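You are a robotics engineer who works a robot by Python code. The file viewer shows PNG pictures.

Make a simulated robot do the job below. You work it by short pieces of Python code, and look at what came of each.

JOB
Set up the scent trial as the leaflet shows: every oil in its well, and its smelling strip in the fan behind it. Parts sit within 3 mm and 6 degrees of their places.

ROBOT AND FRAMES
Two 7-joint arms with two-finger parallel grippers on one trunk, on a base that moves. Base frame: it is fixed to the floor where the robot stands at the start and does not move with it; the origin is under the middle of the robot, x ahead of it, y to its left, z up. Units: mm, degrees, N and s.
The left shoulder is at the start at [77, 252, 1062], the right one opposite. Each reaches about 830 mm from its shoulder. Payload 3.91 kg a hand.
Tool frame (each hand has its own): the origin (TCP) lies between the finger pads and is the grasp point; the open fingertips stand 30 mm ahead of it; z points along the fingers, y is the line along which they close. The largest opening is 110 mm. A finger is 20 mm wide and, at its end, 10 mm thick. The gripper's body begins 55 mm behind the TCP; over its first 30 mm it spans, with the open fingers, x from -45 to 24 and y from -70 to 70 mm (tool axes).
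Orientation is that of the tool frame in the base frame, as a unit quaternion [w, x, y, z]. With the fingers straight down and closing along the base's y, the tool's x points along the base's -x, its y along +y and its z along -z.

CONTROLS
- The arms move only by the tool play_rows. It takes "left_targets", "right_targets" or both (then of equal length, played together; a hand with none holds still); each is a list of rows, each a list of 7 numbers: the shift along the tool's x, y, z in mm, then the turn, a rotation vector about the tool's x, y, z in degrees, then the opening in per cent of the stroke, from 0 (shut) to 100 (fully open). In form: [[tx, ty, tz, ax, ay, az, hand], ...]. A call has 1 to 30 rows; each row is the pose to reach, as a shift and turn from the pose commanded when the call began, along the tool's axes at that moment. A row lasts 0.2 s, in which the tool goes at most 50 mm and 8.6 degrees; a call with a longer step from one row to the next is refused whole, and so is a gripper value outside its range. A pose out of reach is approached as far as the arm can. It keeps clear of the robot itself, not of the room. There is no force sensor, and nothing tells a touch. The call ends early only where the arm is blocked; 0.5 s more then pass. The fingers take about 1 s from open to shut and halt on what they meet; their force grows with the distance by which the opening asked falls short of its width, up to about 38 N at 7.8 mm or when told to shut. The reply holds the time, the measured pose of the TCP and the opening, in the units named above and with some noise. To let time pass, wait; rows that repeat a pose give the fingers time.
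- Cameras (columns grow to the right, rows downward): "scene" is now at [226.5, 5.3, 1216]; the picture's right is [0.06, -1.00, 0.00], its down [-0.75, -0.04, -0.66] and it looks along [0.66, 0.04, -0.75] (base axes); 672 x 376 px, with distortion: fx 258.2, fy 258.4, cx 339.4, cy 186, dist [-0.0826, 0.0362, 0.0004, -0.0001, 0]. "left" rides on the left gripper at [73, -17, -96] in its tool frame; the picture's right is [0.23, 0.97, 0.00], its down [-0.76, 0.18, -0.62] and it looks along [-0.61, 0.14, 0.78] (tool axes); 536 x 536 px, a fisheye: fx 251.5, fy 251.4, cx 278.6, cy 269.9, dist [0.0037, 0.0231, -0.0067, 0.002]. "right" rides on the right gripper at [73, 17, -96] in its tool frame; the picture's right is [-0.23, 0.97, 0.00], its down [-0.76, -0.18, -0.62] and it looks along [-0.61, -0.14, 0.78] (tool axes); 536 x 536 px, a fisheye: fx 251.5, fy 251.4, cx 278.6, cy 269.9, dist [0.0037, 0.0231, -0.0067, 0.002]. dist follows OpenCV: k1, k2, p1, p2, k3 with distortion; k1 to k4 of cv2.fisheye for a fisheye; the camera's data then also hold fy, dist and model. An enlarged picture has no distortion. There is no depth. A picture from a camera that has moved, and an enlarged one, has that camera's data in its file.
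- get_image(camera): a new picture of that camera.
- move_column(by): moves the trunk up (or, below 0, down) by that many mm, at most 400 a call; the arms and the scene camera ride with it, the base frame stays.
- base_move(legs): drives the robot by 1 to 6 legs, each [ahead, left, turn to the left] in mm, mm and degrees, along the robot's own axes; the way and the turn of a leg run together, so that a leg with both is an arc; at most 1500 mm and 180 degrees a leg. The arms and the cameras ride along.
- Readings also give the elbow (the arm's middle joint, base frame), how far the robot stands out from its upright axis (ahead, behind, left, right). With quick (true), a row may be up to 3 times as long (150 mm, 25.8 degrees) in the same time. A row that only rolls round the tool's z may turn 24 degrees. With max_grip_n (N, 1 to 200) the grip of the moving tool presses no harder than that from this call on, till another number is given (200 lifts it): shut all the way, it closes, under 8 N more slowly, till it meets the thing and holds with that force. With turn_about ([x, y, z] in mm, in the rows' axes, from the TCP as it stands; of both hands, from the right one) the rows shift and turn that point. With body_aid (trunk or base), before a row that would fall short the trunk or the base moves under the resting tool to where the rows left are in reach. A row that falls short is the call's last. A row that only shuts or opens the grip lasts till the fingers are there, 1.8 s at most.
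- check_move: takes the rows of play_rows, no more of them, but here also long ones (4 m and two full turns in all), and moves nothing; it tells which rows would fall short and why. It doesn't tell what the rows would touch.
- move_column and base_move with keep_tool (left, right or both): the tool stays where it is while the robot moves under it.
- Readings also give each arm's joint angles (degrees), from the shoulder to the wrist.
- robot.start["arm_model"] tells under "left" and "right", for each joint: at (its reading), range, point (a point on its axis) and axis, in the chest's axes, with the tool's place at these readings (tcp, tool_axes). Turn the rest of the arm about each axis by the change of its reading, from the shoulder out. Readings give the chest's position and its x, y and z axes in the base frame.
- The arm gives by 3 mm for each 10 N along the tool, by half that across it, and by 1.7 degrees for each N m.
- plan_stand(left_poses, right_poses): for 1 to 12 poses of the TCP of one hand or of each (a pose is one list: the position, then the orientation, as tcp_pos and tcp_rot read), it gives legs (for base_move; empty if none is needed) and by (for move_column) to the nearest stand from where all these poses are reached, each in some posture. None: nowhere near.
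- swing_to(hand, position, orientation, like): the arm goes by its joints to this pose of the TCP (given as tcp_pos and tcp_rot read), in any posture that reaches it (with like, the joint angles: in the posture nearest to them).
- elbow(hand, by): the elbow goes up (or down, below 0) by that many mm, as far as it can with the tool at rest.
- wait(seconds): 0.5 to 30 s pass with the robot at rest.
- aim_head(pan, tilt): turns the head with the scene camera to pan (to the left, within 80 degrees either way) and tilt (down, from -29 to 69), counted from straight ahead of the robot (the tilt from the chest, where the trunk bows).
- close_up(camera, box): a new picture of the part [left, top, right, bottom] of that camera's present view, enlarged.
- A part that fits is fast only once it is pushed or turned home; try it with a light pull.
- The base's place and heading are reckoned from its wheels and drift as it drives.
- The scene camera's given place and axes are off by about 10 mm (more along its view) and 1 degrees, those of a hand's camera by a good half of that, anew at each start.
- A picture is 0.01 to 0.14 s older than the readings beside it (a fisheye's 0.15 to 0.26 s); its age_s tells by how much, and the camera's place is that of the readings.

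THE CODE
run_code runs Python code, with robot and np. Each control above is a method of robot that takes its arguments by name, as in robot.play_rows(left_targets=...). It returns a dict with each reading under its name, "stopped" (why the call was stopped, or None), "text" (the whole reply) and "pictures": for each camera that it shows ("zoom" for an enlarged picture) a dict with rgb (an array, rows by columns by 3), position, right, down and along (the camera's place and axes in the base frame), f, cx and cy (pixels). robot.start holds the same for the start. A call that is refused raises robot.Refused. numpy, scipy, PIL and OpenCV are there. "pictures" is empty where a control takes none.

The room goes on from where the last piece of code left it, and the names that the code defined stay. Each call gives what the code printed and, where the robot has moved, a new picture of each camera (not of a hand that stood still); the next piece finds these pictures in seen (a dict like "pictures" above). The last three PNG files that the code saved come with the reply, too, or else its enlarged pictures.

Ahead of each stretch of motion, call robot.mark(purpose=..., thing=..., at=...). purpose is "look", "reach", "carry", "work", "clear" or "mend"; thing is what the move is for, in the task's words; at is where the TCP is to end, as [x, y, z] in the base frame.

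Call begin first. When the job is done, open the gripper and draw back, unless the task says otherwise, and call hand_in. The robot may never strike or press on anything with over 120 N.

Request:
begin()

```text
The code runs in /workdir/runs/start0.
t: 0.0
left_tcp_pos: [508.0, 267.7, 1060.1]
left_tcp_rot: [0.001, -0.001, 1.0, 0.0]
left_finger_gap: 109.7
left_joint angles: [132.2, 46.5, -70.8, 96.8, -79.2, 115.2, -126.0]
left_elbow: [322.1, 473.0, 1111.4]
right_tcp_pos: [359.6, -71.3, 1076.2]
right_tcp_rot: [0.0, 0.0, 1.0, 0.0]
right_finger_gap: 110.0
right_joint angles: [130.9, 20.3, -60.1, 115.7, -66.6, 115.2, -77.2]
right_elbow: [393.6, -341.9, 1123.8]
trunk travel left (down, up): [-325.0, 189.0]
robot x, y, heading: [1.0, -0.7, -0.3]
stands out: [559.0, 311.0, 550.0, 413.0]
chest position: [58.7, 0.2, 1073.0]
chest axes: [[0.8457, 0.0, -0.5337], [0.0, 1.0, 0.0], [0.5337, 0.0, 0.8457]]
head pan, tilt: [3.4, 48.9]
at 0 s; pictures: scene, right, left
```

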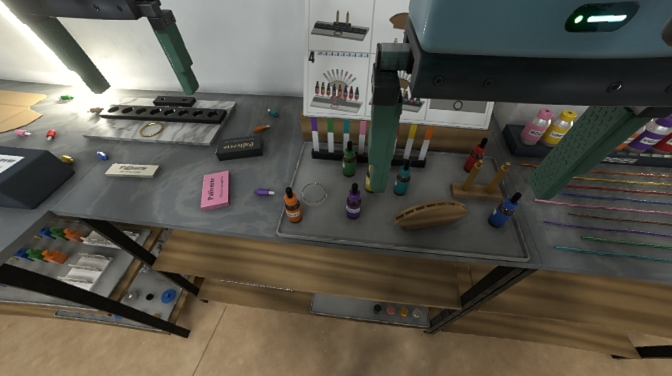

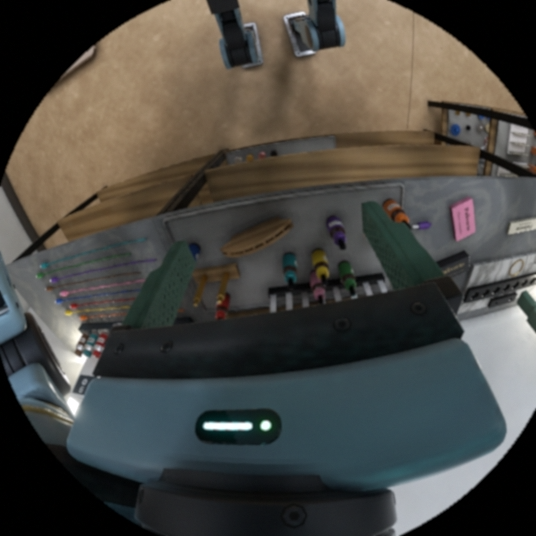

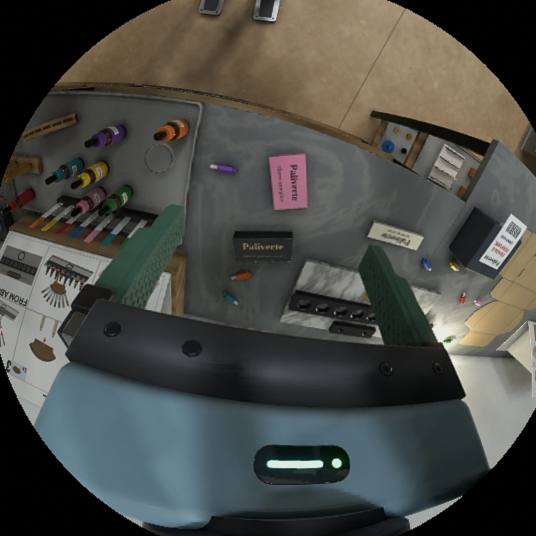

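```python
import json
from PIL import Image
print(robot.start.keys())
print(robot.start['arm_model'])
def save(p,name):
    Image.fromarray(p['rgb']).save(name)
r=robot.close_up(camera='scene',box=[290,0,430,130]); z1=r['pictures']['zoom']; save(z1,'a.png'); print(r['text'])
r=robot.close_up(camera='scene',box=[270,100,540,270]); z2=r['pictures']['zoom']; save(z2,'b.png')
r=robot.close_up(camera='scene',box=[70,70,260,180]); z3=r['pictures']['zoom']; save(z3,'c.png')
print({k:v for k,v in z3.items() if k!='rgb'}, z3['rgb'].shape)
```

```text
dict_keys(['stopped', 'text', 't', 'left_tcp_pos', 'left_tcp_rot', 'left_finger_gap', 'left_joint angles', 'left_elbow', 'right_tcp_pos', 'right_tcp_rot', 'right_finger_gap', 'right_joint angles', 'right_elbow', 'trunk travel left (down, up)', 'robot x, y, heading', 'stands out', 'chest position', 'chest axes', 'head pan, tilt', 'pictures', 'arm_model'])
{'left': {'at': [132.16, 46.49, -70.77, 96.81, -79.17, 115.16, -126.03], 'range': [[-66.0, 170.0], [-23.0, 147.0], [-147.0, 147.0], [2.0, 144.0], [-164.0, 164.0], [-115.0, 115.0], [-172.0, 172.0]], 'point': [[20.0, 182.0, 0.0], [20.0, 252.0, 0.0], [71.0, 324.4, 46.1], [198.4, 473.9, 174.9], [236.7, 421.3, 254.5], [283.5, 268.5, 389.0], [312.8, 268.5, 342.5]], 'axis': [[0.0, -1.0, 0.0], [-0.6712, 0.0, 0.7413], [-0.5104, -0.7252, -0.4621], [0.8108, -0.2268, -0.5395], [-0.224, 0.7314, -0.6441], [0.6835, 0.589, 0.4312], [-0.5336, 0.0, 0.8457]], 'slides': [False, False, False, False, False, False, False], 'tcp': [384.9, 268.5, 228.3], 'tool_axes': [[-0.8457, -0.0009, -0.5336], [-0.0008, 1.0, -0.0005], [0.5336, 0.0, -0.8457]]}, 'right': {'at': [130.93, 20.33, -60.05, 115.65, -66.56, 115.16, -77.18], 'range': [[-66.0, 170.0], [-23.0, 147.0], [-147.0, 147.0], [2.0, 144.0], [-164.0, 164.0],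 [-115.0, 115.0], [-172.0, 172.0]], 'point': [[20.0, -182.0, 0.0], [20.0, -252.0, 0.0], [90.7, -286.7, 61.3], [252.8, -343.3, 221.7], [231.7, -255.3, 270.5], [148.9, -70.9, 323.1], [178.3, -70.9, 276.6]], 'axis': [[0.0, -1.0, 0.0], [0.6551, 0.0, -0.7555], [0.7085, -0.3474, 0.6143], [-0.6987, -0.4681, 0.5411], [-0.3964, 0.8828, 0.2519], [-0.8244, -0.2216, -0.5209], [0.5343, -0.0006, -0.8453]], 'slides': [False, False, False, False, False, False, False], 'tcp': [250.4, -71.0, 162.5], 'tool_axes': [[-0.8453, 0.0003, -0.5343], [0.0006, 1.0, -0.0003], [0.5343, -0.0006, -0.8453]]}}
2.74 times; it has an f, cx and cy of its own
{'position': array([ 226.5,    5.3, 1216. ]), 'right': array([ 0.0594, -0.9982,  0.    ]), 'down': array([-0.7524, -0.0448, -0.6572]), 'along': array([ 0.656 ,  0.0391, -0.7538]), 'f': 844.9, 'cx': 929.2, 'cy': 397.3, 'age_s': 0.017} (378, 672, 3)
at 0 s; pictures: a.png, b.png, c.png
```

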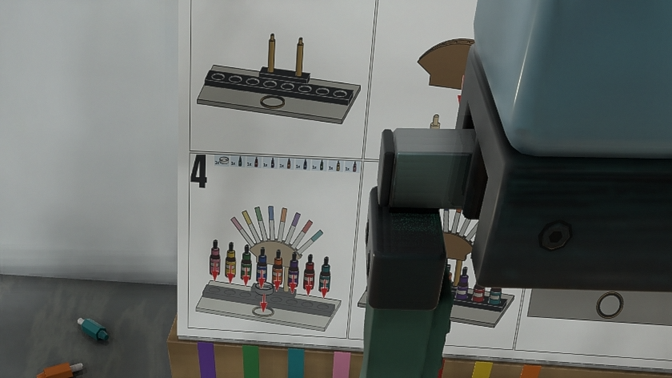

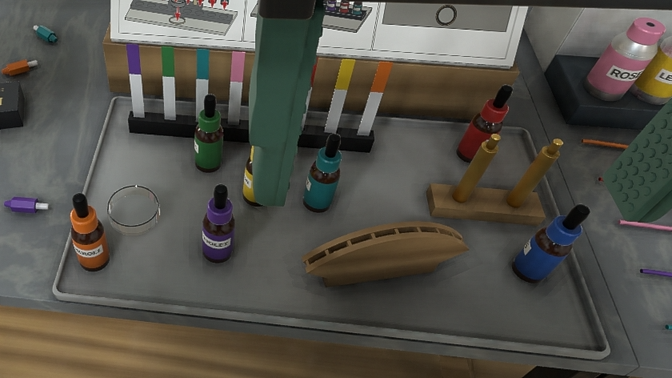

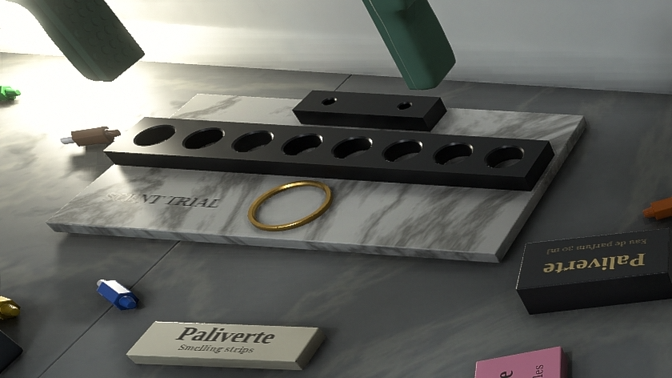

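```python
r=robot.close_up(camera='left',box=[0,220,130,420]); z=r['pictures']['zoom']; Image.fromarray(z['rgb']).rotate(180).save('a.png'); print(r['text'])
r=robot.close_up(camera='left',box=[0,90,200,270]); z=r['pictures']['zoom']; Image.fromarray(z['rgb']).rotate(180).save('b.png')
r=robot.close_up(camera='right',box=[170,170,420,330]); z=r['pictures']['zoom']; Image.fromarray(z['rgb']).rotate(180).save('c.png')
```

```text
0.86 times; it has an f, cx and cy of its own
at 0 s; pictures: a.png, b.png, c.png
```

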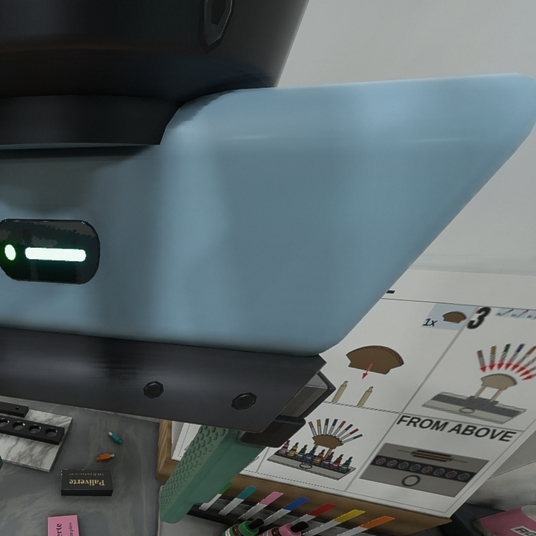

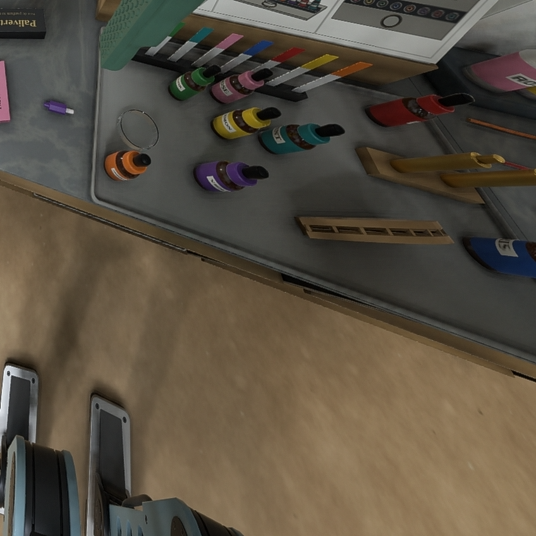

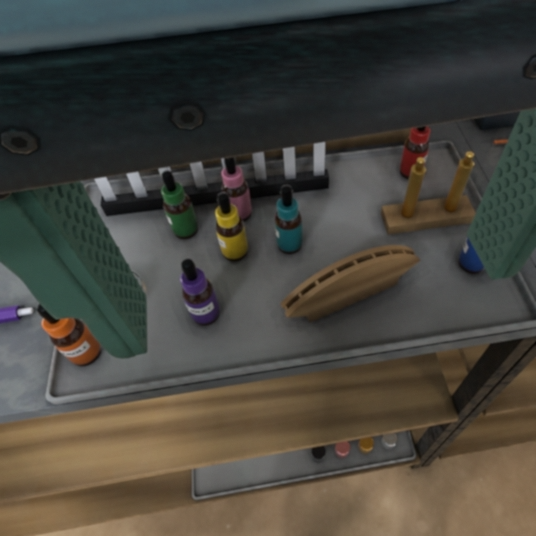

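```python
open('/workdir/h.py','w').write('''
import numpy as np, cv2
from PIL import Image, ImageDraw
from scipy.spatial.transform import Rotation as R
def save(p,name,rot=0,scale=1):
    im=Image.fromarray(p['rgb'])
    if rot: im=im.rotate(rot)
    if scale!=1: im=im.resize((int(im.width*scale),int(im.height*scale)),Image.LANCZOS)
    im.save(name)
def Kof(p):
    return np.array([[p['f'],0,p['cx']],[0,p.get('fy',p['f']),p['cy']],[0,0,1.]])
def Rof(p): return np.stack([p['right'],p['down'],p['along']],1)
def isfish(p): return 'dist' in p and len(p['dist'])==4
def ray(p,u,v):
    pt=np.array([[[u,v]]],float)
    if 'dist' in p and p['dist'] is not None:
        if isfish(p): n=cv2.fisheye.undistortPoints(pt,Kof(p),np.array(p['dist'],float))[0,0]
        else: n=cv2.undistortPoints(pt,Kof(p),np.array(p['dist'],float))[0,0]
    else: n=np.array([(u-p['cx'])/p['f'],(v-p['cy'])/p.get('fy',p['f'])])
    d=Rof(p)@np.array([n[0],n[1],1.]); return np.array(p['position'],float),d/np.linalg.norm(d)
def proj(p,P):
    P=np.atleast_2d(np.array(P,float)); c=(P-p['position'])@Rof(p)
    if 'dist' in p and p['dist'] is not None:
        if isfish(p): uv=cv2.fisheye.projectPoints(c[None],np.zeros(3),np.zeros(3),Kof(p),np.array(p['dist'],float))[0][0]
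        else: uv=cv2.projectPoints(c,np.zeros(3),np.zeros(3),Kof(p),np.array(p['dist'],float))[0][:,0]
    else: uv=np.stack([c[:,0]/c[:,2]*p['f']+p['cx'],c[:,1]/c[:,2]*p.get('fy',p['f'])+p['cy']],1)
    return uv
def onz(p,u,v,z):
    o,d=ray(p,u,v); return o+d*(z-o[2])/d[2]
def tri(obs):
    A=np.zeros((3,3));b=np.zeros(3);rs=[]
    for p,u,v in obs:
        o,d=ray(p,u,v); M=np.eye(3)-np.outer(d,d); A+=M;b+=M@o; rs.append((o,M))
    X=np.linalg.solve(A,b); return X,[round(float(np.linalg.norm(M@(X-o))),1) for o,M in rs]
def q2R(q): return R.from_quat([q[1],q[2],q[3],q[0]]).as_matrix()
def R2q(M):
    q=R.from_matrix(M).as_quat(); return [q[3],q[0],q[1],q[2]]
''')
exec(open('/workdir/h.py').read())
np.set_printoptions(precision=2,suppress=True,linewidth=160)
S0=robot.start['pictures']
for k,p in S0.items(): print(k,{a:b for a,b in p.items() if a!='rgb'})
s,l,rr=S0['scene'],S0['left'],S0['right']
print('pink box',tri([(s,215,189),(l,289,182),(rr,463,218)]))
print('purple pen',tri([(s,264,192),(l,223,168),(rr,421,226)]))
print('orange cap',tri([(s,289,189),(l,156,134)]))
print('purple cap',tri([(s,355,185),(l,87,143),(rr,343,246)]))
print('tray corner',tri([(s,277,236),(l,202,103),(rr,402,185)]))
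```

```text
scene {'position': array([ 226.5,    5.3, 1216. ]), 'right': array([ 0.06, -1.  ,  0.  ]), 'down': array([-0.75, -0.04, -0.66]), 'along': array([ 0.66,  0.04, -0.75]), 'f': 258.2, 'cx': 339.4, 'cy': 186.0, 'fy': 258.4, 'dist': array([-0.08,  0.04,  0.  , -0.  ,  0.  ]), 'model': 'radial', 'age_s': 0.017}
right {'position': array([ 286.4,  -52.6, 1171.6]), 'right': array([0.23, 0.97, 0.  ]), 'down': array([ 0.76, -0.18,  0.62]), 'along': array([ 0.61, -0.14, -0.78]), 'f': 251.5, 'cx': 278.6, 'cy': 269.9, 'fy': 251.4, 'dist': array([ 0.  ,  0.02, -0.01,  0.  ]), 'model': 'fisheye', 'age_s': 0.228}
left {'position': array([ 434.5,  252.2, 1156.1]), 'right': array([-0.23,  0.97, -0.  ]), 'down': array([0.76, 0.18, 0.62]), 'along': array([ 0.61,  0.14, -0.78]), 'f': 251.5, 'cx': 278.6, 'cy': 269.9, 'fy': 251.4, 'dist': array([ 0.  ,  0.02, -0.01,  0.  ]), 'model': 'fisheye', 'age_s': 0.231}
pink box (array([557.97, 292.53, 781.09]), [17.8, 5.7, 16.2])
purple pen (array([560.35, 186.18, 776.72]), [16.6, 8.6, 13.0])
orange cap (array([499.64, 114.45, 875.9 ]), [10.3, 10.3])
purple cap (array([516.95,  -1.38, 861.3 ]), [17.0, 8.5, 10.0])
tray corner (array([464.05, 138.92, 771.8 ]), [10.5, 7.7, 8.0])
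at 0 s; pictures: none, as the robot has not moved
```

```python
open('/workdir/m.py','w').write('''
from scipy.spatial.transform import Slerp
LOG=[]
def note_state(r):
    global ST
    ST={k:v for k,v in r.items() if k not in('pictures','text')}
    return ST
def meas(h,st=None):
    st=st or ST
    return np.array(st[h+'_tcp_pos'],float),q2R(st[h+'_tcp_rot'])
def rows_from(h,poses):
    p0,R0,_=CMD[h]; rows=[]
    for p,M,g in poses:
        t=R0.T@(np.array(p,float)-p0); a=R.from_matrix(R0.T@M).as_rotvec(degrees=True)
        rows.append([float(x) for x in (*t,*a,min(100,max(0,g)))])
    return rows
def lin(a,b,step=45,astep=7.5,n=None):
    pa,Ra,ga=a; pb,Rb,gb=b; pa=np.array(pa,float); pb=np.array(pb,float)
    rv=R.from_matrix(Ra.T@Rb).as_rotvec()
    if n is None: n=max(1,int(np.ceil(max(np.linalg.norm(pb-pa)/step,np.degrees(np.linalg.norm(rv))/astep)-1e-6)))
    return [(pa+(pb-pa)*i/n,Ra@R.from_rotvec(rv*i/n).as_matrix(),ga+(gb-ga)*i/n) for i in range(1,n+1)]
def play(h,poses,**kw):
    r=None
    for i in range(0,len(poses),30):
        ch=poses[i:i+30]
        r=robot.play_rows(**{h+'_targets':rows_from(h,ch)},**kw); note_state(r)
        CMD[h]=(np.array(ch[-1][0],float),ch[-1][1],ch[-1][2])
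        if r['stopped']:
            print('STOPPED',r['stopped'],r['text']); break
    p,M=meas(h)
    print(h,'t',ST['t'],'pos',p,'err',p-CMD[h][0],'rot err',R.from_matrix(M@CMD[h][1].T).as_rotvec(degrees=True),'gap',ST[h+'_finger_gap'],'J',ST[h+'_joint angles'])
    return r
def check(h,poses):
    r=robot.check_move(**{h+'_targets':rows_from(h,poses)}); print(r['text']); return r
def tag(p,cam):
    p=dict(p); p['cam']=cam; p['st']=dict(ST); return p
def zoom(cam,box):
    r=robot.close_up(camera=cam,box=[int(round(b)) for b in box]); note_state(r); return tag(r['pictures']['zoom'],cam)
def snap(cam):
    r=robot.get_image(camera=cam); note_state(r); return tag(r['pictures'][cam],cam)
DOWN=np.diag([-1.,1,-1])
''')
exec(open('/workdir/m.py').read())
note_state(robot.start)
CMD={h:(meas(h)[0],DOWN.copy(),100) for h in('left','right')}
V0={k:tag(p,k) for k,p in S0.items()}
for nm,uv in dict(well1=(113,109),well8=(217,113),holeL=(162,100),holeR=(186,101),ring=(151,129),post1=(466,190),post2=(494,190),fan=(432,222),blue=(496,222),strL=(315,157),strR=(422,164)).items(): print(nm,onz(s,*uv,790))
tgt=(np.array([340,-370,1076.]),DOWN,100)
P=lin(CMD['right'],tgt); check('right',P)
```

```text
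well1 [876.54 759.1  790.  ]
well8 [864.91 410.55 790.  ]
holeL [933.95 626.36 790.  ]
holeR [929.68 541.05 790.  ]
ring [780.11 574.81 790.  ]
post1 [ 602.2  -251.31  790.  ]
post2 [ 605.97 -315.47  790.  ]
fan [ 514.16 -160.51  790.  ]
blue [ 520.61 -291.17  790.  ]
strL [687.01  92.17 790.  ]
strR [ 678.48 -165.3   790.  ]
every row is in reach
at 0 s; pictures: scene
```

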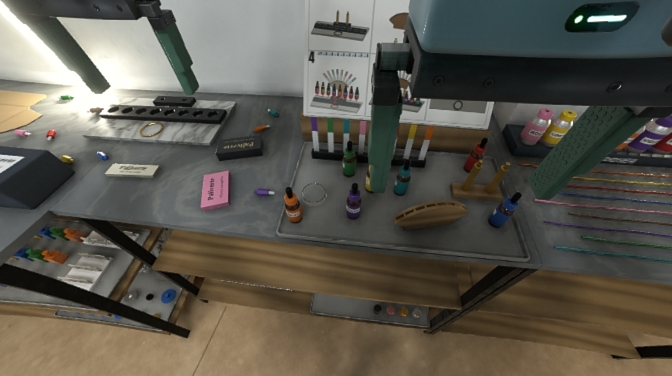

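```python
tgt=(np.array([340,-370,1076.]),DOWN,100)
robot.mark(purpose='look',thing='leaflet',at=list(tgt[0]))
r=play('right',lin(CMD['right'],tgt))
V1={k:tag(p,k) for k,p in r['pictures'].items()}
Z1=[zoom('scene',b) for b in ([270,110,410,250],[400,110,540,270],[70,70,260,180])]
r=robot.aim_head(pan=-5,tilt=25); note_state(r); print(r['text'])
V2={k:tag(p,k) for k,p in r['pictures'].items()}
```

```text
right t 2.0 pos [ 338.2 -368.5 1076.1] err [-1.8  1.5  0.1] rot err [ 0.23 -0.11  0.11] gap 110.0 J [157.4, 78.0, -87.4, 124.7, -60.7, 115.1, -126.4]
t: 3.2
left_tcp_pos: [507.9, 267.7, 1060.1]
left_tcp_rot: [0.001, -0.001, 1.0, 0.0]
left_finger_gap: 109.7
left_joint angles: [132.0, 46.5, -70.8, 96.9, -79.2, 115.0, -126.0]
left_elbow: [320.7, 473.9, 1117.3]
right_tcp_pos: [338.8, -367.2, 1076.5]
right_tcp_rot: [0.0, 0.0, 1.0, 0.001]
right_finger_gap: 110.0
right_joint angles: [157.4, 77.8, -87.3, 124.8, -60.8, 115.1, -126.2]
right_elbow: [156.0, -569.9, 1121.5]
trunk travel left (down, up): [-325.0, 189.0]
robot x, y, heading: [1.0, -0.7, -0.3]
stands out: [559.0, 311.0, 550.0, 639.0]
chest position: [59.3, 0.1, 1074.0]
chest axes: [[0.8463, 0.0, -0.5327], [0.0, 1.0, 0.0], [0.5327, 0.0, 0.8463]]
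head pan, tilt: [-4.9, 25.0]
at 3 s; pictures: scene, right, 011_zoom.png, 012_zoom.png, 013_zoom.png
```

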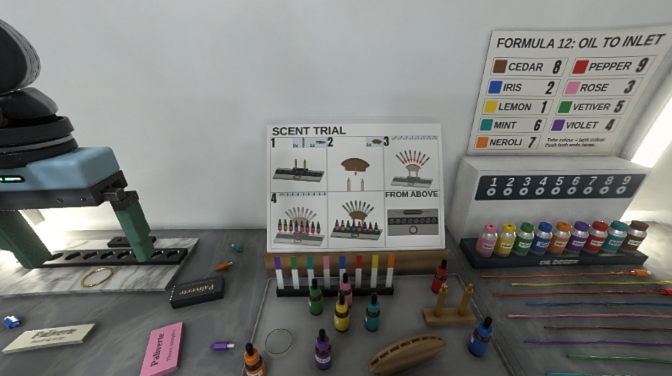

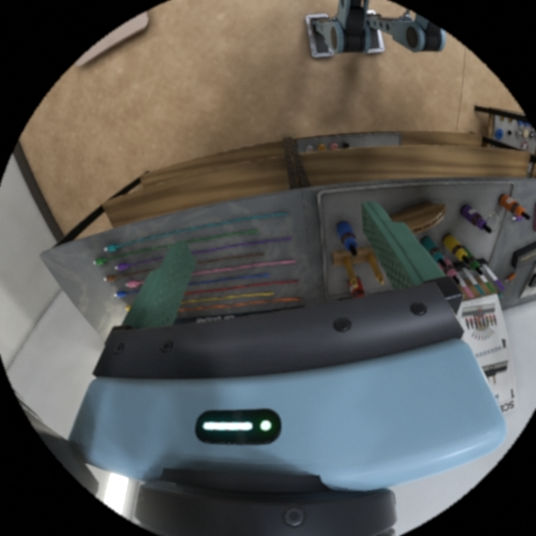

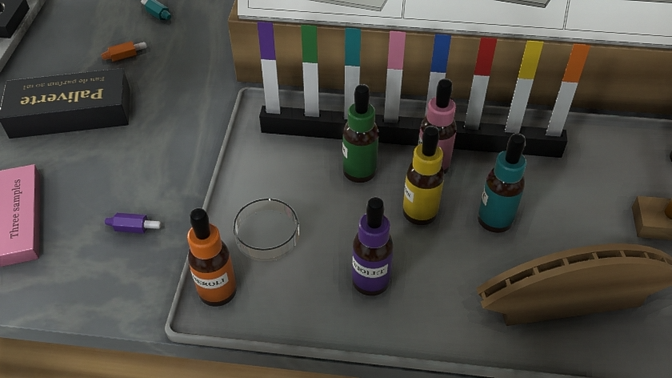

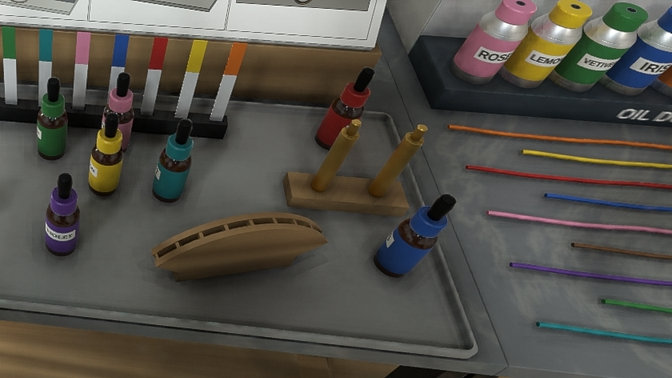

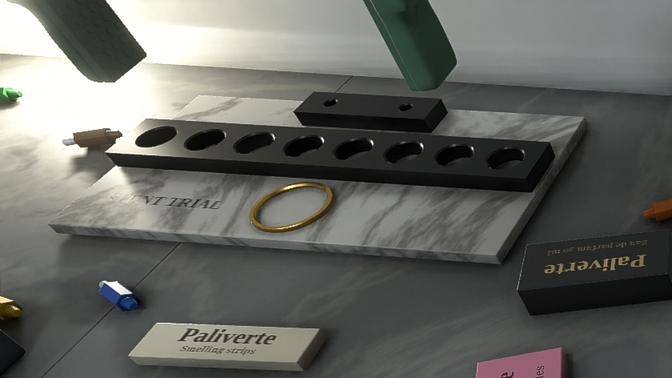

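```python
bs=[[265,120,385,192],[380,130,446,190],[266,188,330,250],[325,190,388,250],[383,190,446,250]]
ZL=[zoom('scene',b) for b in bs]
save(ZL[0],'a.png',scale=1.6)
im=Image.new('RGB',(1344,756))
for i,z in enumerate(ZL[1:]): im.paste(Image.fromarray(z['rgb']),((i%2)*672,(i//2)*378))
im.save('b.png')
print([z['f'] for z in ZL])
```

```text
[1339.4, 1599.1, 1555.7, 1612.6, 1596.9]
at 3 s; pictures: a.png, b.png
```

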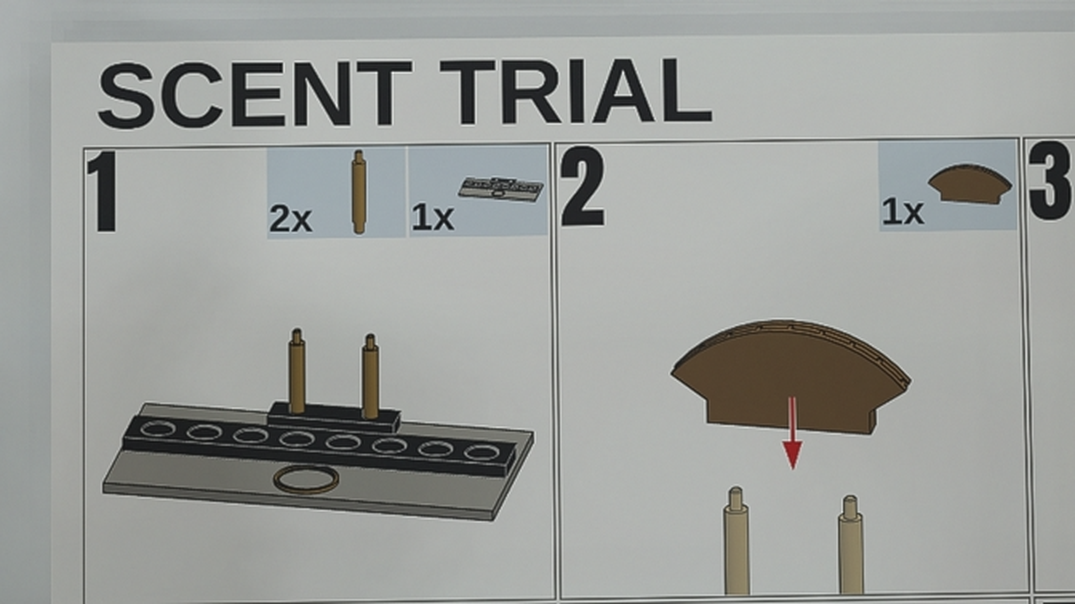

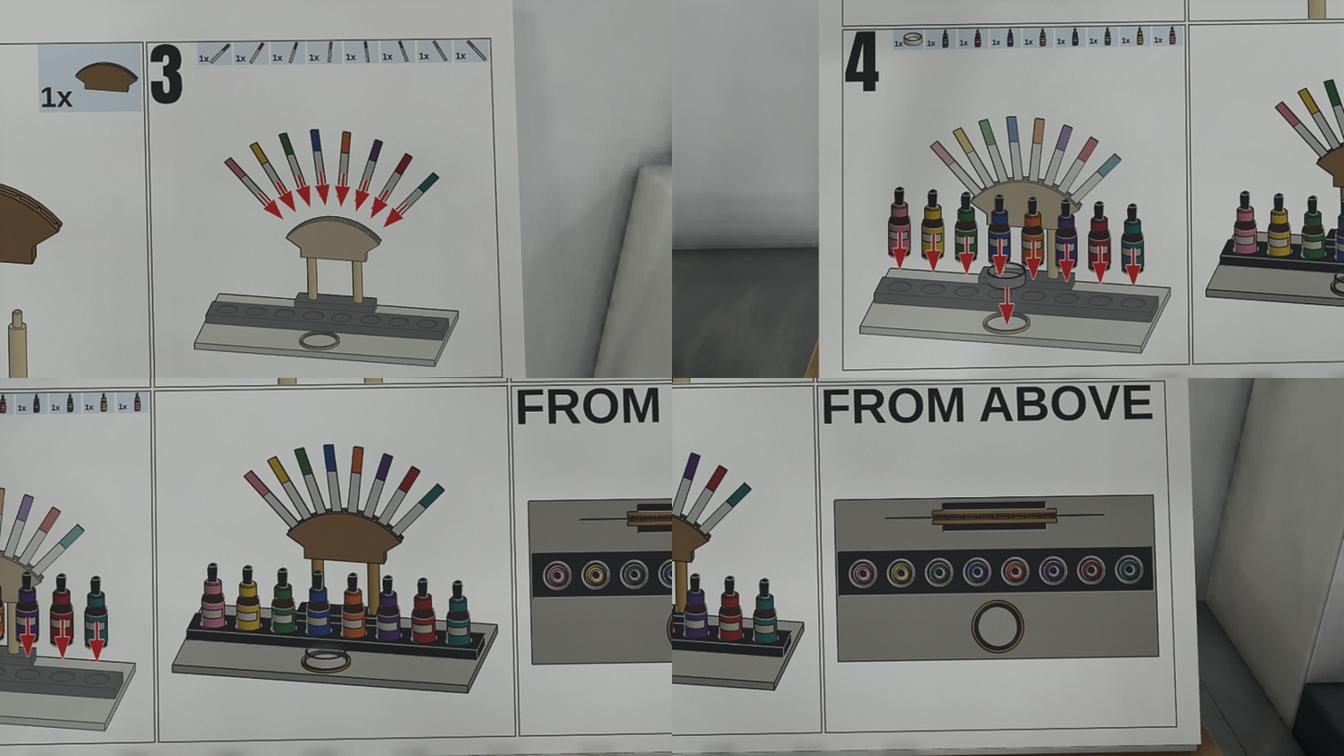

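```python
ZA=[zoom('left',b) for b in ([275,250,375,350],[340,250,440,350],[210,140,320,270],[130,100,230,200])]
ZB=[zoom('right',b) for b in ([310,200,400,300],[430,180,530,280])]
def sheet(zs,name,cols=2,rot=0):
    w,h=zs[0]['rgb'].shape[1],zs[0]['rgb'].shape[0]
    im=Image.new('RGB',(w*cols,h*((len(zs)+cols-1)//cols)))
    for i,z in enumerate(zs): im.paste(Image.fromarray(z['rgb']).rotate(rot),((i%cols)*w,(i//cols)*h))
    im.save(name)
sheet(ZA+ZB,'a.png',3)
for z in ZA+ZB: print({k:v for k,v in z.items() if k not in('rgb','st')})
```

```text
{'position': array([ 434.5,  252.2, 1156.1]), 'right': array([-0.23,  0.97, -0.  ]), 'down': array([0.76, 0.18, 0.62]), 'along': array([ 0.61,  0.14, -0.78]), 'f': 1241.0, 'cx': 18.0, 'cy': 104.3, 'age_s': 0.23, 'cam': 'left'}
{'position': array([ 434.5,  252.2, 1156.1]), 'right': array([-0.23,  0.97, -0.  ]), 'down': array([0.76, 0.18, 0.62]), 'along': array([ 0.61,  0.14, -0.78]), 'f': 1024.9, 'cx': -255.7, 'cy': 118.3, 'age_s': 0.23, 'cam': 'left'}
{'position': array([ 434.5,  252.2, 1156.1]), 'right': array([-0.23,  0.97, -0.  ]), 'down': array([0.76, 0.18, 0.62]), 'along': array([ 0.61,  0.14, -0.78]), 'f': 919.9, 'cx': 325.5, 'cy': 535.4, 'age_s': 0.23, 'cam': 'left'}
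{'position': array([ 434.5,  252.2, 1156.1]), 'right': array([-0.23,  0.97, -0.  ]), 'down': array([0.76, 0.18, 0.62]), 'along': array([ 0.61,  0.14, -0.78]), 'f': 849.8, 'cx': 694.7, 'cy': 781.3, 'age_s': 0.23, 'cam': 'left'}
{'position': array([ 267.5, -350.6, 1169.1]), 'right': array([ 0.23,  0.97, -0.  ]), 'down': array([ 0.76, -0.18,  0.62]), 'along': array([ 0.61, -0.14, -0.78]), 'f': 1218.1, 'cx': -136.3, 'cy': 376.8, 'age_s': 0.227, 'cam': 'right'}
{'position': array([ 267.5, -350.6, 1169.1]), 'right': array([ 0.23,  0.97, -0.  ]), 'down': array([ 0.76, -0.18,  0.62]), 'along': array([ 0.61, -0.14, -0.78]), 'f': 592.4, 'cx': -405.3, 'cy': 418.5, 'age_s': 0.227, 'cam': 'right'}
at 3 s; pictures: a.png
```

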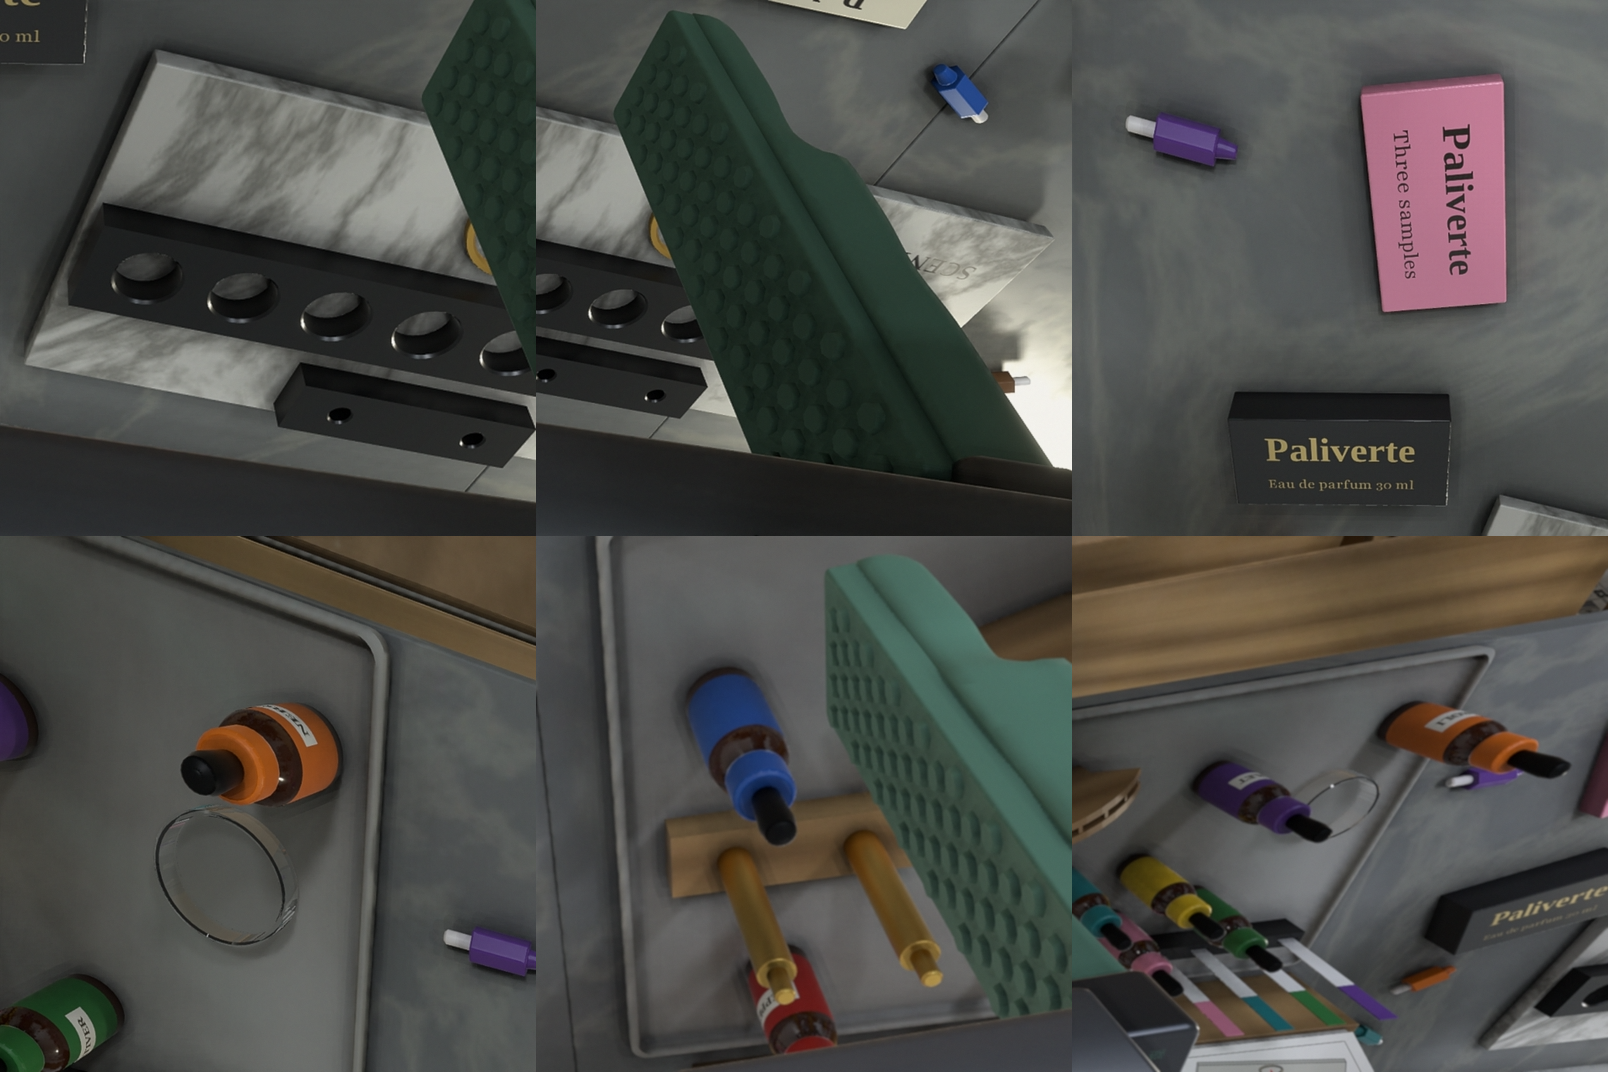

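```python
C=dict(
 stFR=[(Z1[2],498,255),(ZA[0],156,57)],
 stFL=[(Z1[2],50,226),(ZA[1],517,240)],
 stBR=[(Z1[2],585,118),(ZA[0],26,363)],
 holeR=[(Z1[2],405,106),(ZA[0],340,414)],
 holeL=[(Z1[2],330,102),(ZA[0],472,439)],
 well8=[(Z1[2],505,158),(ZA[0],146,277)],
 pen=[(Z1[0],161,224),(ZA[2],55,124),(ZB[1],376,247)],
 orange=[(Z1[0],199,213),(ZA[3],200,236),(ZB[1],491,234)],
 violet=[(Z1[0],375,202),(ZB[1],255,296)],
 post1=[(Z1[1],356,123),(ZB[0],395,444)],
 post2=[(Z1[1],422,128),(ZB[0],248,459)],
 blue=[(Z1[1],448,200),(ZB[0],243,298)],
 trayc=[(Z1[0],170,333),(ZA[3],377,104),(ZB[1],417,114)],
 strip1=[(Z1[0],266,23),(ZB[1],316,477)],
)
for k,o in C.items(): print(k,*tri(o))
for nm,uv in dict(f1=(254,67),f2=(226,60),f3=(293,56),f4=(315,50)).items(): print(nm,onz(V0['right'],*uv,20))
def pose(p,M): return [float(x) for x in (*p,*R2q(M))]
def ori(yaw=0,tilt=0,roll=0):
    # fingers down, leaned forward by tilt (tips ahead), then yawed about base z; roll about the tool z
    return (R.from_euler('z',yaw,degrees=True)*R.from_euler('y',-tilt,degrees=True)).as_matrix()@DOWN@R.from_euler('z',roll,degrees=True).as_matrix()
print(ori(0,45))
```

```text
stFR [668.62 344.62 829.3 ] [10.7, 10.7]
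stFL [649.39 619.71 865.97] [1.0, 1.0]
stBR [839.01 339.04 828.65] [15.8, 15.8]
holeR [781.93 445.6  873.56] [12.5, 12.5]
holeL [763.68 485.89 888.38] [10.5, 10.5]
well8 [751.74 364.12 850.44] [12.4, 12.4]
pen [566.52 167.02 765.03] [18.5, 8.9, 11.5]
orange [506.79 111.5  855.3 ] [16.8, 8.6, 10.3]
violet [523.94  -5.12 858.88] [14.2, 14.2]
post1 [ 577.66 -239.4   879.37] [14.5, 14.5]
post2 [ 570.5  -287.47  882.93] [14.9, 14.9]
blue [ 505.68 -286.23  876.46] [11.7, 11.7]
trayc [468.56 138.73 765.38] [14.9, 8.2, 9.1]
strip1 [684.36  86.7  880.24] [20.1, 20.1]
f1 [ 120.21 -117.29   20.  ]
f2 [  55.05 -220.77   20.  ]
f3 [110.17  48.94  20.  ]
f4 [ 99.85 143.31  20.  ]
[[-0.71  0.    0.71]
 [ 0.    1.    0.  ]
 [-0.71  0.   -0.71]]
at 3 s; pictures: none, as the robot has not moved
```

```python
open('/workdir/ba.py','w').write('''
from scipy.optimize import least_squares
def fix(p,c=None):
    if c is None: c=CAL[p['cam']]
    q=dict(p); M=Rof(p); U,_,Vt=np.linalg.svd(M); M=U@Vt
    q['position']=np.array(p['position'],float)+M@c[:3]
    M=M@R.from_rotvec(c[3:6],degrees=True).as_matrix()
    q['right'],q['down'],q['along']=M.T; return q
def toolpt(p,h,v):
    P,M=meas(h,p['st']); return P+M@np.array(v,float)
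def angres(q,u,v,X):
    o,d=ray(q,u,v); e=X-o; e=e/np.linalg.norm(e); M=Rof(q)
    a=np.cross(d,M[:,1]); a/=np.linalg.norm(a); b=np.cross(d,a)
    return np.array([e@a,e@b])
''')
exec(open('/workdir/ba.py').read())
CAL={k:np.zeros(6) for k in('scene','left','right')}
ZF=[zoom('left',b) for b in ([150,190,210,250],[340,230,400,290])]+[zoom('right',b) for b in ([155,225,215,285],[345,185,405,245])]
sheet(ZF,'a.png',2)
ZS=[zoom('scene',b) for b in ([100,200,180,270],[400,260,500,360])]
sheet(ZS,'b.png',2)
for z,h,sg in zip(ZF,['left','left','right','right'],[-1,1,-1,1]):
    print(proj(z,[toolpt(z,h,[x,sg*55,30]) for x in(-10,10)]))
print(proj(ZS[0],[toolpt(ZS[0],'left',[x,-55,30]) for x in(-10,10)]))
```

```text
Traceback (most recent call last):
  File "code9", line 24, in <module>
    print(proj(z,[toolpt(z,h,[x,sg*55,30]) for x in(-10,10)]))
                  ~~~~~~^^^^^^^^^^^^^^^^^^
KeyError: 'left_tcp_pos'
at 3 s; pictures: a.png, b.png
```

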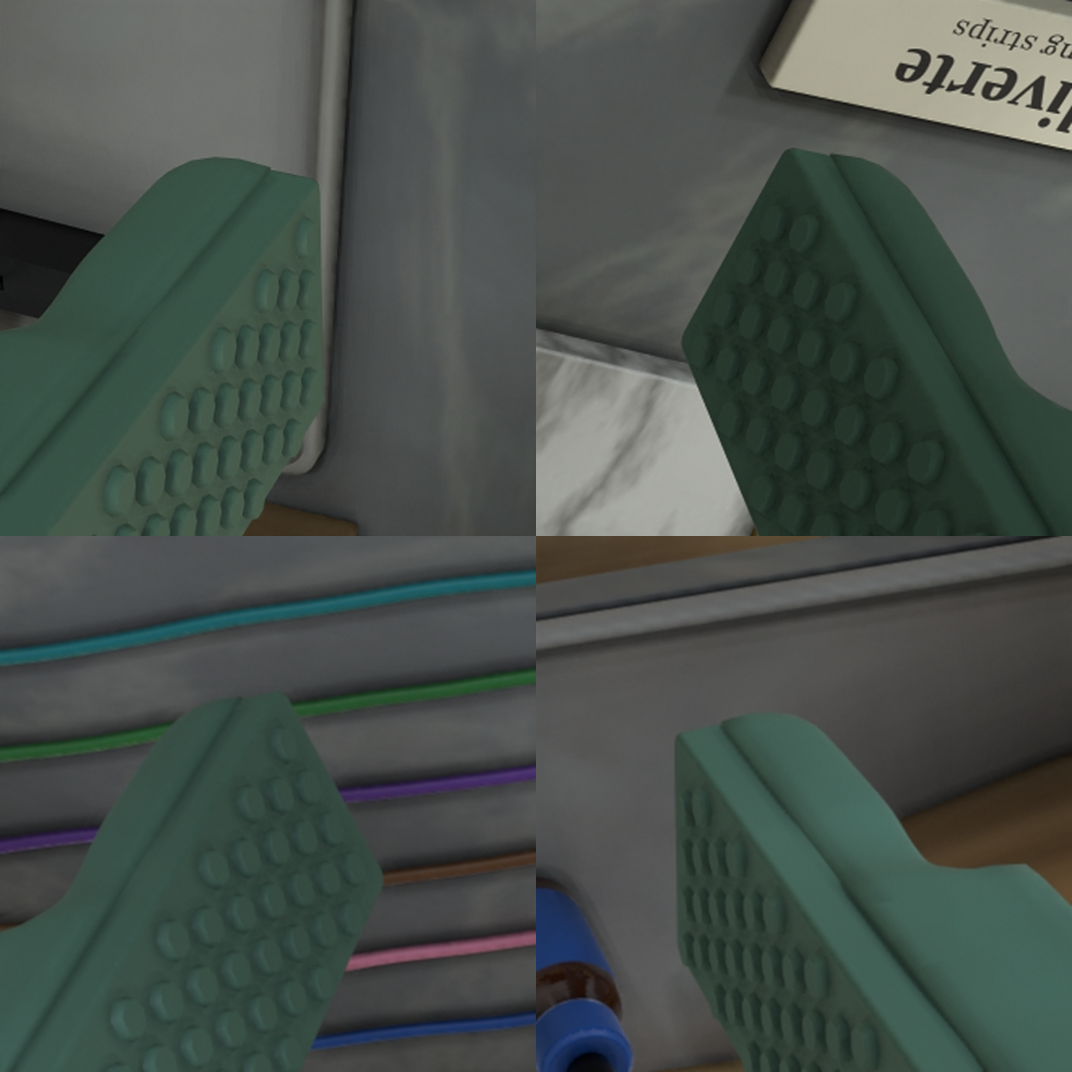

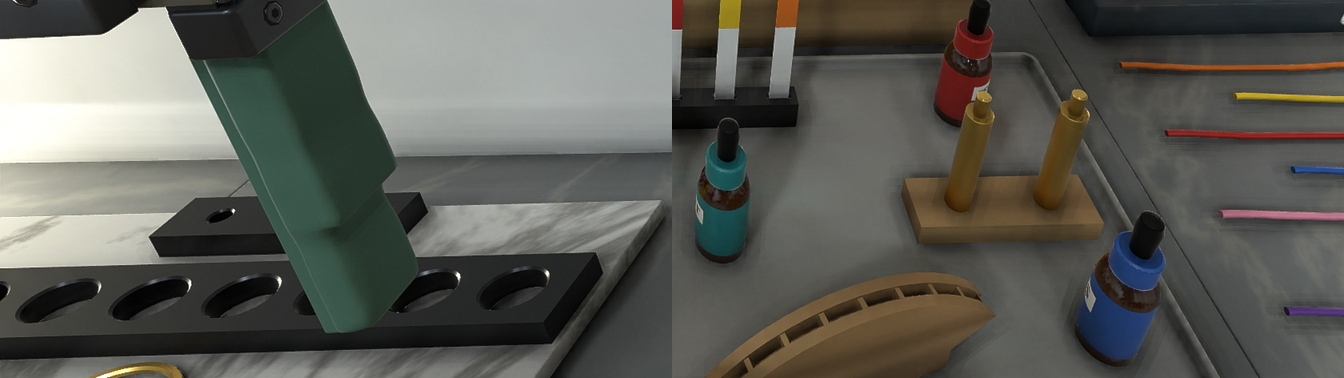

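```python
def note_state(r):
    ST.update({k:v for k,v in r.items() if k not in('pictures','text')}); return ST
print(r.keys())
ST={}; note_state(r)
for z in ZA+ZB+ZF+ZS+ZL+Z1: z['st']=dict(ST)
for h in('left','right'):
    p=V0[h]; P,M=meas(h,p['st']); print(h,M.T@(p['position']-P),repr(np.round(M.T@Rof(p),4).tolist()))
print(robot.get_image(camera='left').keys())
for z,h,sg in zip(ZF,['left','left','right','right'],[-1,1,-1,1]):
    print(proj(z,[toolpt(z,h,[x,sg*55,30]) for x in(-10,10)]))
print(proj(ZS[0],[toolpt(ZS[0],'left',[x,-55,30]) for x in(-10,10)]))
FO=[(ZF[0],'left',[10,-55,30],320,181),(ZF[0],'left',[-10,-55,30],322,415),
    (ZF[1],'left',[10,55,30],790-536,146),(ZF[1],'left',[-10,55,30],681-536,342),
    (ZF[2],'right',[10,-55,30],286,692-536),(ZF[2],'right',[-10,-55,30],384,882-536),
    (ZF[3],'right',[10,55,30],675-536,735-536),(ZF[3],'right',[-10,55,30],678-536,950-536),
    (ZS[0],'left',[10,-55,30],326,333)]
C['post1'].append((ZS[1],985-672,97)); C['post2'].append((ZS[1],1080-672,94)); C['blue'].append((ZS[1],1152-672,219))
C['holeL'].append((ZS[0],220,215)); C['well8'].append((ZS[0],515,289)); C['stBR'].append((ZS[0],663,201))
def ba(C,FO,cams=('scene','left','right'),sig=0.0015):
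    names=list(C); X0=np.array([tri([(fix(p),u,v) for p,u,v in C[n]])[0] for n in names])
    pri={'scene':[10,10,15,1,1,1],'left':[6,6,8,.6,.6,.6],'right':[6,6,8,.6,.6,.6]}
    def f(x):
        cal=dict(CAL); cal.update({c:x[6*i:6*i+6] for i,c in enumerate(cams)}); X=x[6*len(cams):].reshape(-1,3); res=[]
        for n,P in zip(names,X):
            for p,u,v in C[n]: res+=list(angres(fix(p,cal[p['cam']]),u,v,P)/sig)
        for p,h,t,u,v in FO: res+=list(angres(fix(p,cal[p['cam']]),u,v,toolpt(p,h,t))/0.004)
        for c in cams: res+=list(cal[c]/pri[c])
        return np.array(res)
    s=least_squares(f,np.r_[np.concatenate([CAL[c] for c in cams]),X0.ravel()],loss='soft_l1')
    for i,c in enumerate(cams): CAL[c]=s.x[6*i:6*i+6]; print(c,CAL[c])
    print('rms',np.sqrt(np.mean(s.fun**2)))
    for n in names: print(n,*tri([(fix(p),u,v) for p,u,v in C[n]]))
ba(C,FO)
```

```text
dict_keys(['stopped', 'text', 't', 'left_tcp_pos', 'left_tcp_rot', 'left_finger_gap', 'left_joint angles', 'left_elbow', 'right_tcp_pos', 'right_tcp_rot', 'right_finger_gap', 'right_joint angles', 'right_elbow', 'trunk travel left (down, up)', 'robot x, y, heading', 'stands out', 'chest position', 'chest axes', 'head pan, tilt', 'pictures'])
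left [ 73.34 -15.35 -96.15] [[0.225, -0.7633, -0.6056], [0.9744, 0.1768, 0.1392], [0.0007, -0.6215, 0.7835]]
right [ 73.2  18.7 -95.4] [[-0.2273, -0.761, -0.6076], [0.9738, -0.1778, -0.1417], [-0.0001, -0.6239, 0.7815]]
dict_keys(['stopped', 'text', 'taken', 'pictures'])
[[325.07 390.47]
 [320.65 158.54]]
[[124.34 321.48]
 [233.22 118.85]]
[[398.74 368.93]
 [285.52 164.52]]
[[228.85 430.71]
 [233.6  191.93]]
[[409.68 328.13]
 [359.29 387.95]]
scene [-6.31  7.95 22.29 -2.11 -0.2   0.14]
left [-1.34 -1.8   2.19  0.13  0.19 -0.02]
right [ 2.9   3.4  -8.61  0.51  0.24  0.13]
rms 0.49198196656859927
stFR [696.46 366.8  769.97] [0.5, 0.5]
stFL [729.32 757.51 753.45] [0.0, 0.0]
stBR [886.19 361.72 765.66] [0.7, 0.2, 0.5]
holeR [865.96 509.14 784.88] [0.0, 0.0]
holeL [872.46 580.77 782.62] [0.5, 0.2, 0.6]
well8 [798.02 393.23 784.22] [1.0, 0.5, 0.6]
pen [555.53 169.57 765.31] [0.5, 0.2, 0.4]
orange [497.76 114.98 855.53] [0.4, 0.6, 0.5]
violet [512.42   4.16 855.02] [0.7, 0.7]
post1 [ 579.84 -228.16  858.35] [0.4, 0.8, 0.6]
post2 [ 576.6  -278.29  858.35] [0.1, 0.2, 0.1]
blue [ 510.05 -276.29  852.55] [0.7, 0.3, 0.4]
trayc [459.23 141.63 768.2 ] [0.3, 0.3, 0.1]
strip1 [669.88  91.9  872.6 ] [1.1, 1.1]
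at 3 s; pictures: none, as the robot has not moved
```

```python
def PS(**kw):
    r=robot.plan_stand(**kw); print(r['text']); return r
def fanori(a,tilt=0,yaw=0): return R.from_euler('x',a,degrees=True).as_matrix()@ori(yaw,tilt)
tray=[pose([578,-278,860],ori(-50,25)),pose([510,-276,850],ori(-50,25)),pose([650,-270,850],ori(-50,25)),pose([510,-160,820],ori(-90,0)),pose([665,-150,900],ori(0,20)),pose([665,90,900],ori(0,20))]
stand=[pose([870,581,860],ori(10,25)),pose([800,720,870],ori(0,25)),pose([800,393,870],ori(0,25)),pose([868,545,930],ori(-90,0)),pose([868,680,1000],fanori(-42,20)),pose([868,410,1000],fanori(42,20))]
print('left all'); PS(left_poses=tray+stand)
print('right all'); PS(right_poses=tray+stand)
print('left stand'); PS(left_poses=stand)
print('left tray'); PS(left_poses=tray)
print('right tray'); PS(right_poses=tray)
print('both'); PS(left_poses=stand,right_poses=tray)
```

```text
left all
legs: [[150.0, 300.0, 0.0], [0.0, 0.0, -60.0]]
by: 0.0
right all
legs: None
by: None
left stand
legs: [[150.0, 375.0, 0.0], [0.0, 0.0, -30.0]]
by: 0.0
left tray
legs: [[75.0, -225.0, 0.0]]
by: 0.0
right tray
legs: [[75.0, 75.0, 0.0]]
by: 0.0
both
legs: [[150.0, 300.0, 0.0], [0.0, 0.0, -30.0]]
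by: 0.0
at 3 s; pictures: scene
```

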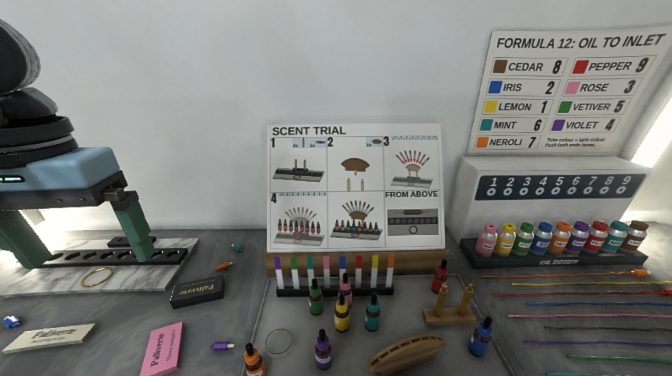

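```python
open('/workdir/k.py','w').write('''
AM=robot.start['arm_model']
def rotm(a,t):
    x,y,z=a; c=np.cos(t); s=np.sin(t); C=1-c
    return np.array([[c+x*x*C,x*y*C-z*s,x*z*C+y*s],[y*x*C+z*s,c+y*y*C,y*z*C-x*s],[z*x*C-y*s,z*y*C+x*s,c+z*z*C]])
ARM={h:dict(at=np.array(m['at']),rng=np.array(m['range']),pt=np.array(m['point']),ax=np.array([np.array(a)/np.linalg.norm(a) for a in m['axis']]),tcp=np.array(m['tcp']),T=np.array(m['tool_axes']).T) for h,m in AM.items()}
def fk(h,q,ch):
    a=ARM[h]; M=ch[1].copy(); t=ch[0].copy(); pts=[];axs=[]
    for i in range(7):
        pts.append(M@a['pt'][i]+t); axs.append(M@a['ax'][i])
        Q=rotm(a['ax'][i],np.radians(q[i]-a['at'][i])); t=t+M@(a['pt'][i]-Q@a['pt'][i]); M=M@Q
    return M@a['tcp']+t,M@a['T'],np.array(pts),np.array(axs)
def chest(st=None):
    st=st or ST
    return np.array(st['chest position'],float),np.array(st['chest axes'],float).T
def ik(h,p,M,ch,q0,it=80,mid=0.05):
    a=ARM[h]; q=np.array(q0,float); lo,hi=a['rng'].T; c=(lo+hi)/2; w=(hi-lo)/2
    for k in range(it):
        P,T,pts,axs=fk(h,q,ch); e=np.r_[(p-P)/300,R.from_matrix(M@T.T).as_rotvec()]
        J=np.vstack([np.cross(axs,P-pts).T/300,axs.T])
        u=(q-c)/w; W=1/(1+20*np.abs(u)**10)
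        Jp=(W[:,None]*J.T)@np.linalg.inv((J*W)@J.T+1e-4*np.eye(6))
        dq=Jp@e
        if k<it-10: dq+=(np.eye(7)-Jp@J)@(-mid*8*u**5)
        dq=np.degrees(dq); m=np.abs(dq).max()
        if m>15: dq*=15/m
        q=np.clip(q+dq,lo,hi)
        if m<0.02: break
    P,T,pts,axs=fk(h,q,ch)
    err=np.linalg.norm(p-P)+np.degrees(np.linalg.norm(R.from_matrix(M@T.T).as_rotvec()))*3
    return q,err,min((q-lo).min(),(hi-q).min()),pts
def chest_at(x,y,hd,c0=(58.7-1,0.9,1073.),tilt=32.2):
    Z=R.from_euler('z',hd,degrees=True).as_matrix()
    return np.array([x,y,0])+Z@np.array(c0),Z@R.from_euler('y',tilt,degrees=True).as_matrix()
''')
exec(open('/workdir/k.py').read())
print(fk('left',ST['left_joint angles'],chest())[:2], chest()[1], chest_at(1,-.7,0)[1])
print(fk('right',ST['right_joint angles'],chest())[:2])
s0,s1,s2=fix(V0['scene']),fix(V1['scene']),fix(V2['scene'])
l0=fix(V0['left'])
print('wall foot',onz(s0,260,97,760),onz(s0,200,91,760),onz(s2,230,230,760),onz(s2,100,231,760))
print('bench edge',[onz(s0,*uv,760) for uv in[(160,227),(280,244),(420,259),(530,269),(60,215),(45,212),(0,262)]])
print('leaflet base',[onz(s2,*uv,760) for uv in[(266,277),(448,276)]], onz(fix(Z1[0]),237,80,760))
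save(V1['scene'],'a.png',scale=2)
z=zoom('scene',[240,110,470,300]); ZLf=z; save(z,'b.png',scale=2)
z=zoom('left',[10,170,140,300]); ZLg=z; save(z,'c.png',scale=2)
```

```text
(array([ 506.76,  268.1 , 1060.75]), array([[-1., -0.,  0.],
       [-0.,  1., -0.],
       [-0., -0., -1.]])) [[ 0.85  0.    0.53]
 [ 0.    1.    0.  ]
 [-0.53  0.    0.85]] [[ 0.85  0.    0.53]
 [ 0.    1.    0.  ]
 [-0.53  0.    0.85]]
(array([ 338.63, -366.91, 1075.55]), array([[-1., -0.,  0.],
       [-0.,  1., -0.],
       [-0., -0., -1.]]))
Traceback (most recent call last):
  File "code12", line 40, in <module>
    s0,s1,s2=fix(V0['scene']),fix(V1['scene']),fix(V2['scene'])
                                  ~~^^^^^^^^^
KeyError: 'scene'
at 3 s; pictures: none, as the robot has not moved
```

```python
s0,s2=fix(V0['scene']),fix(V2['scene'])
l0=fix(V0['left'])
print('wall foot',onz(s0,260,97,760),onz(s0,200,91,760),onz(s2,230,230,760),onz(s2,100,231,760))
print('bench edge',[onz(s0,*uv,760) for uv in[(160,227),(280,244),(420,259),(530,269),(60,215),(45,212),(0,262)]])
print('leaflet base',[onz(s2,*uv,760) for uv in[(266,277),(448,276)]], onz(fix(Z1[0]),237,80,760))
z=zoom('scene',[240,110,470,300]); ZLf=z; save(z,'a.png',scale=2)
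z=zoom('left',[10,170,140,300]); ZLg=z; save(z,'b.png',scale=2)
z=zoom('right',[440,270,530,430]); ZLh=z; save(z,'c.png',scale=2)
```

```text
Traceback (most recent call last):
  File "code13", line 2, in <module>
    s0,s2=fix(V0['scene']),fix(V2['scene'])
                               ~~^^^^^^^^^
KeyError: 'scene'
at 3 s; pictures: none, as the robot has not moved
```

```python
V2['scene']=snap('scene')
s0,s2=fix(V0['scene']),fix(V2['scene'])
l0=fix(V0['left'])
print('wall foot',onz(s0,260,97,760),onz(s0,200,91,760),onz(s2,230,230,760),onz(s2,100,231,760))
print('bench edge',[onz(s0,*uv,760) for uv in[(160,227),(280,244),(420,259),(530,269),(60,215),(45,212),(0,262)]])
print('leaflet base',[onz(s2,*uv,760) for uv in[(266,277),(448,276)]], onz(fix(Z1[0]),237,80,760))
z=zoom('scene',[240,110,470,300]); ZLf=z; save(z,'a.png',scale=2)
z=zoom('left',[10,170,140,300]); ZLg=z; save(z,'b.png',scale=2)
z=zoom('right',[440,270,530,430]); ZLh=z; save(z,'c.png',scale=2)
```

```text
wall foot [922.75 299.93 760.  ] [953.77 508.3  760.  ] [929.72 283.73 760.  ] [955.13 703.73 760.  ]
bench edge [array([460.94, 383.88, 760.  ]), array([441.77, 136.15, 760.  ]), array([ 426.85, -118.01,  760.  ]), array([ 416.2 , -312.55,  760.  ]), array([475.24, 611.06, 760.  ]), array([480.77, 647.19, 760.  ]), array([376.27, 632.53, 760.  ])]
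leaflet base [array([727.55, 139.08, 760.  ]), array([ 689.99, -306.6 ,  760.  ])] [734.19 136.87 760.  ]
at 3 s; pictures: a.png, b.png, c.png
```

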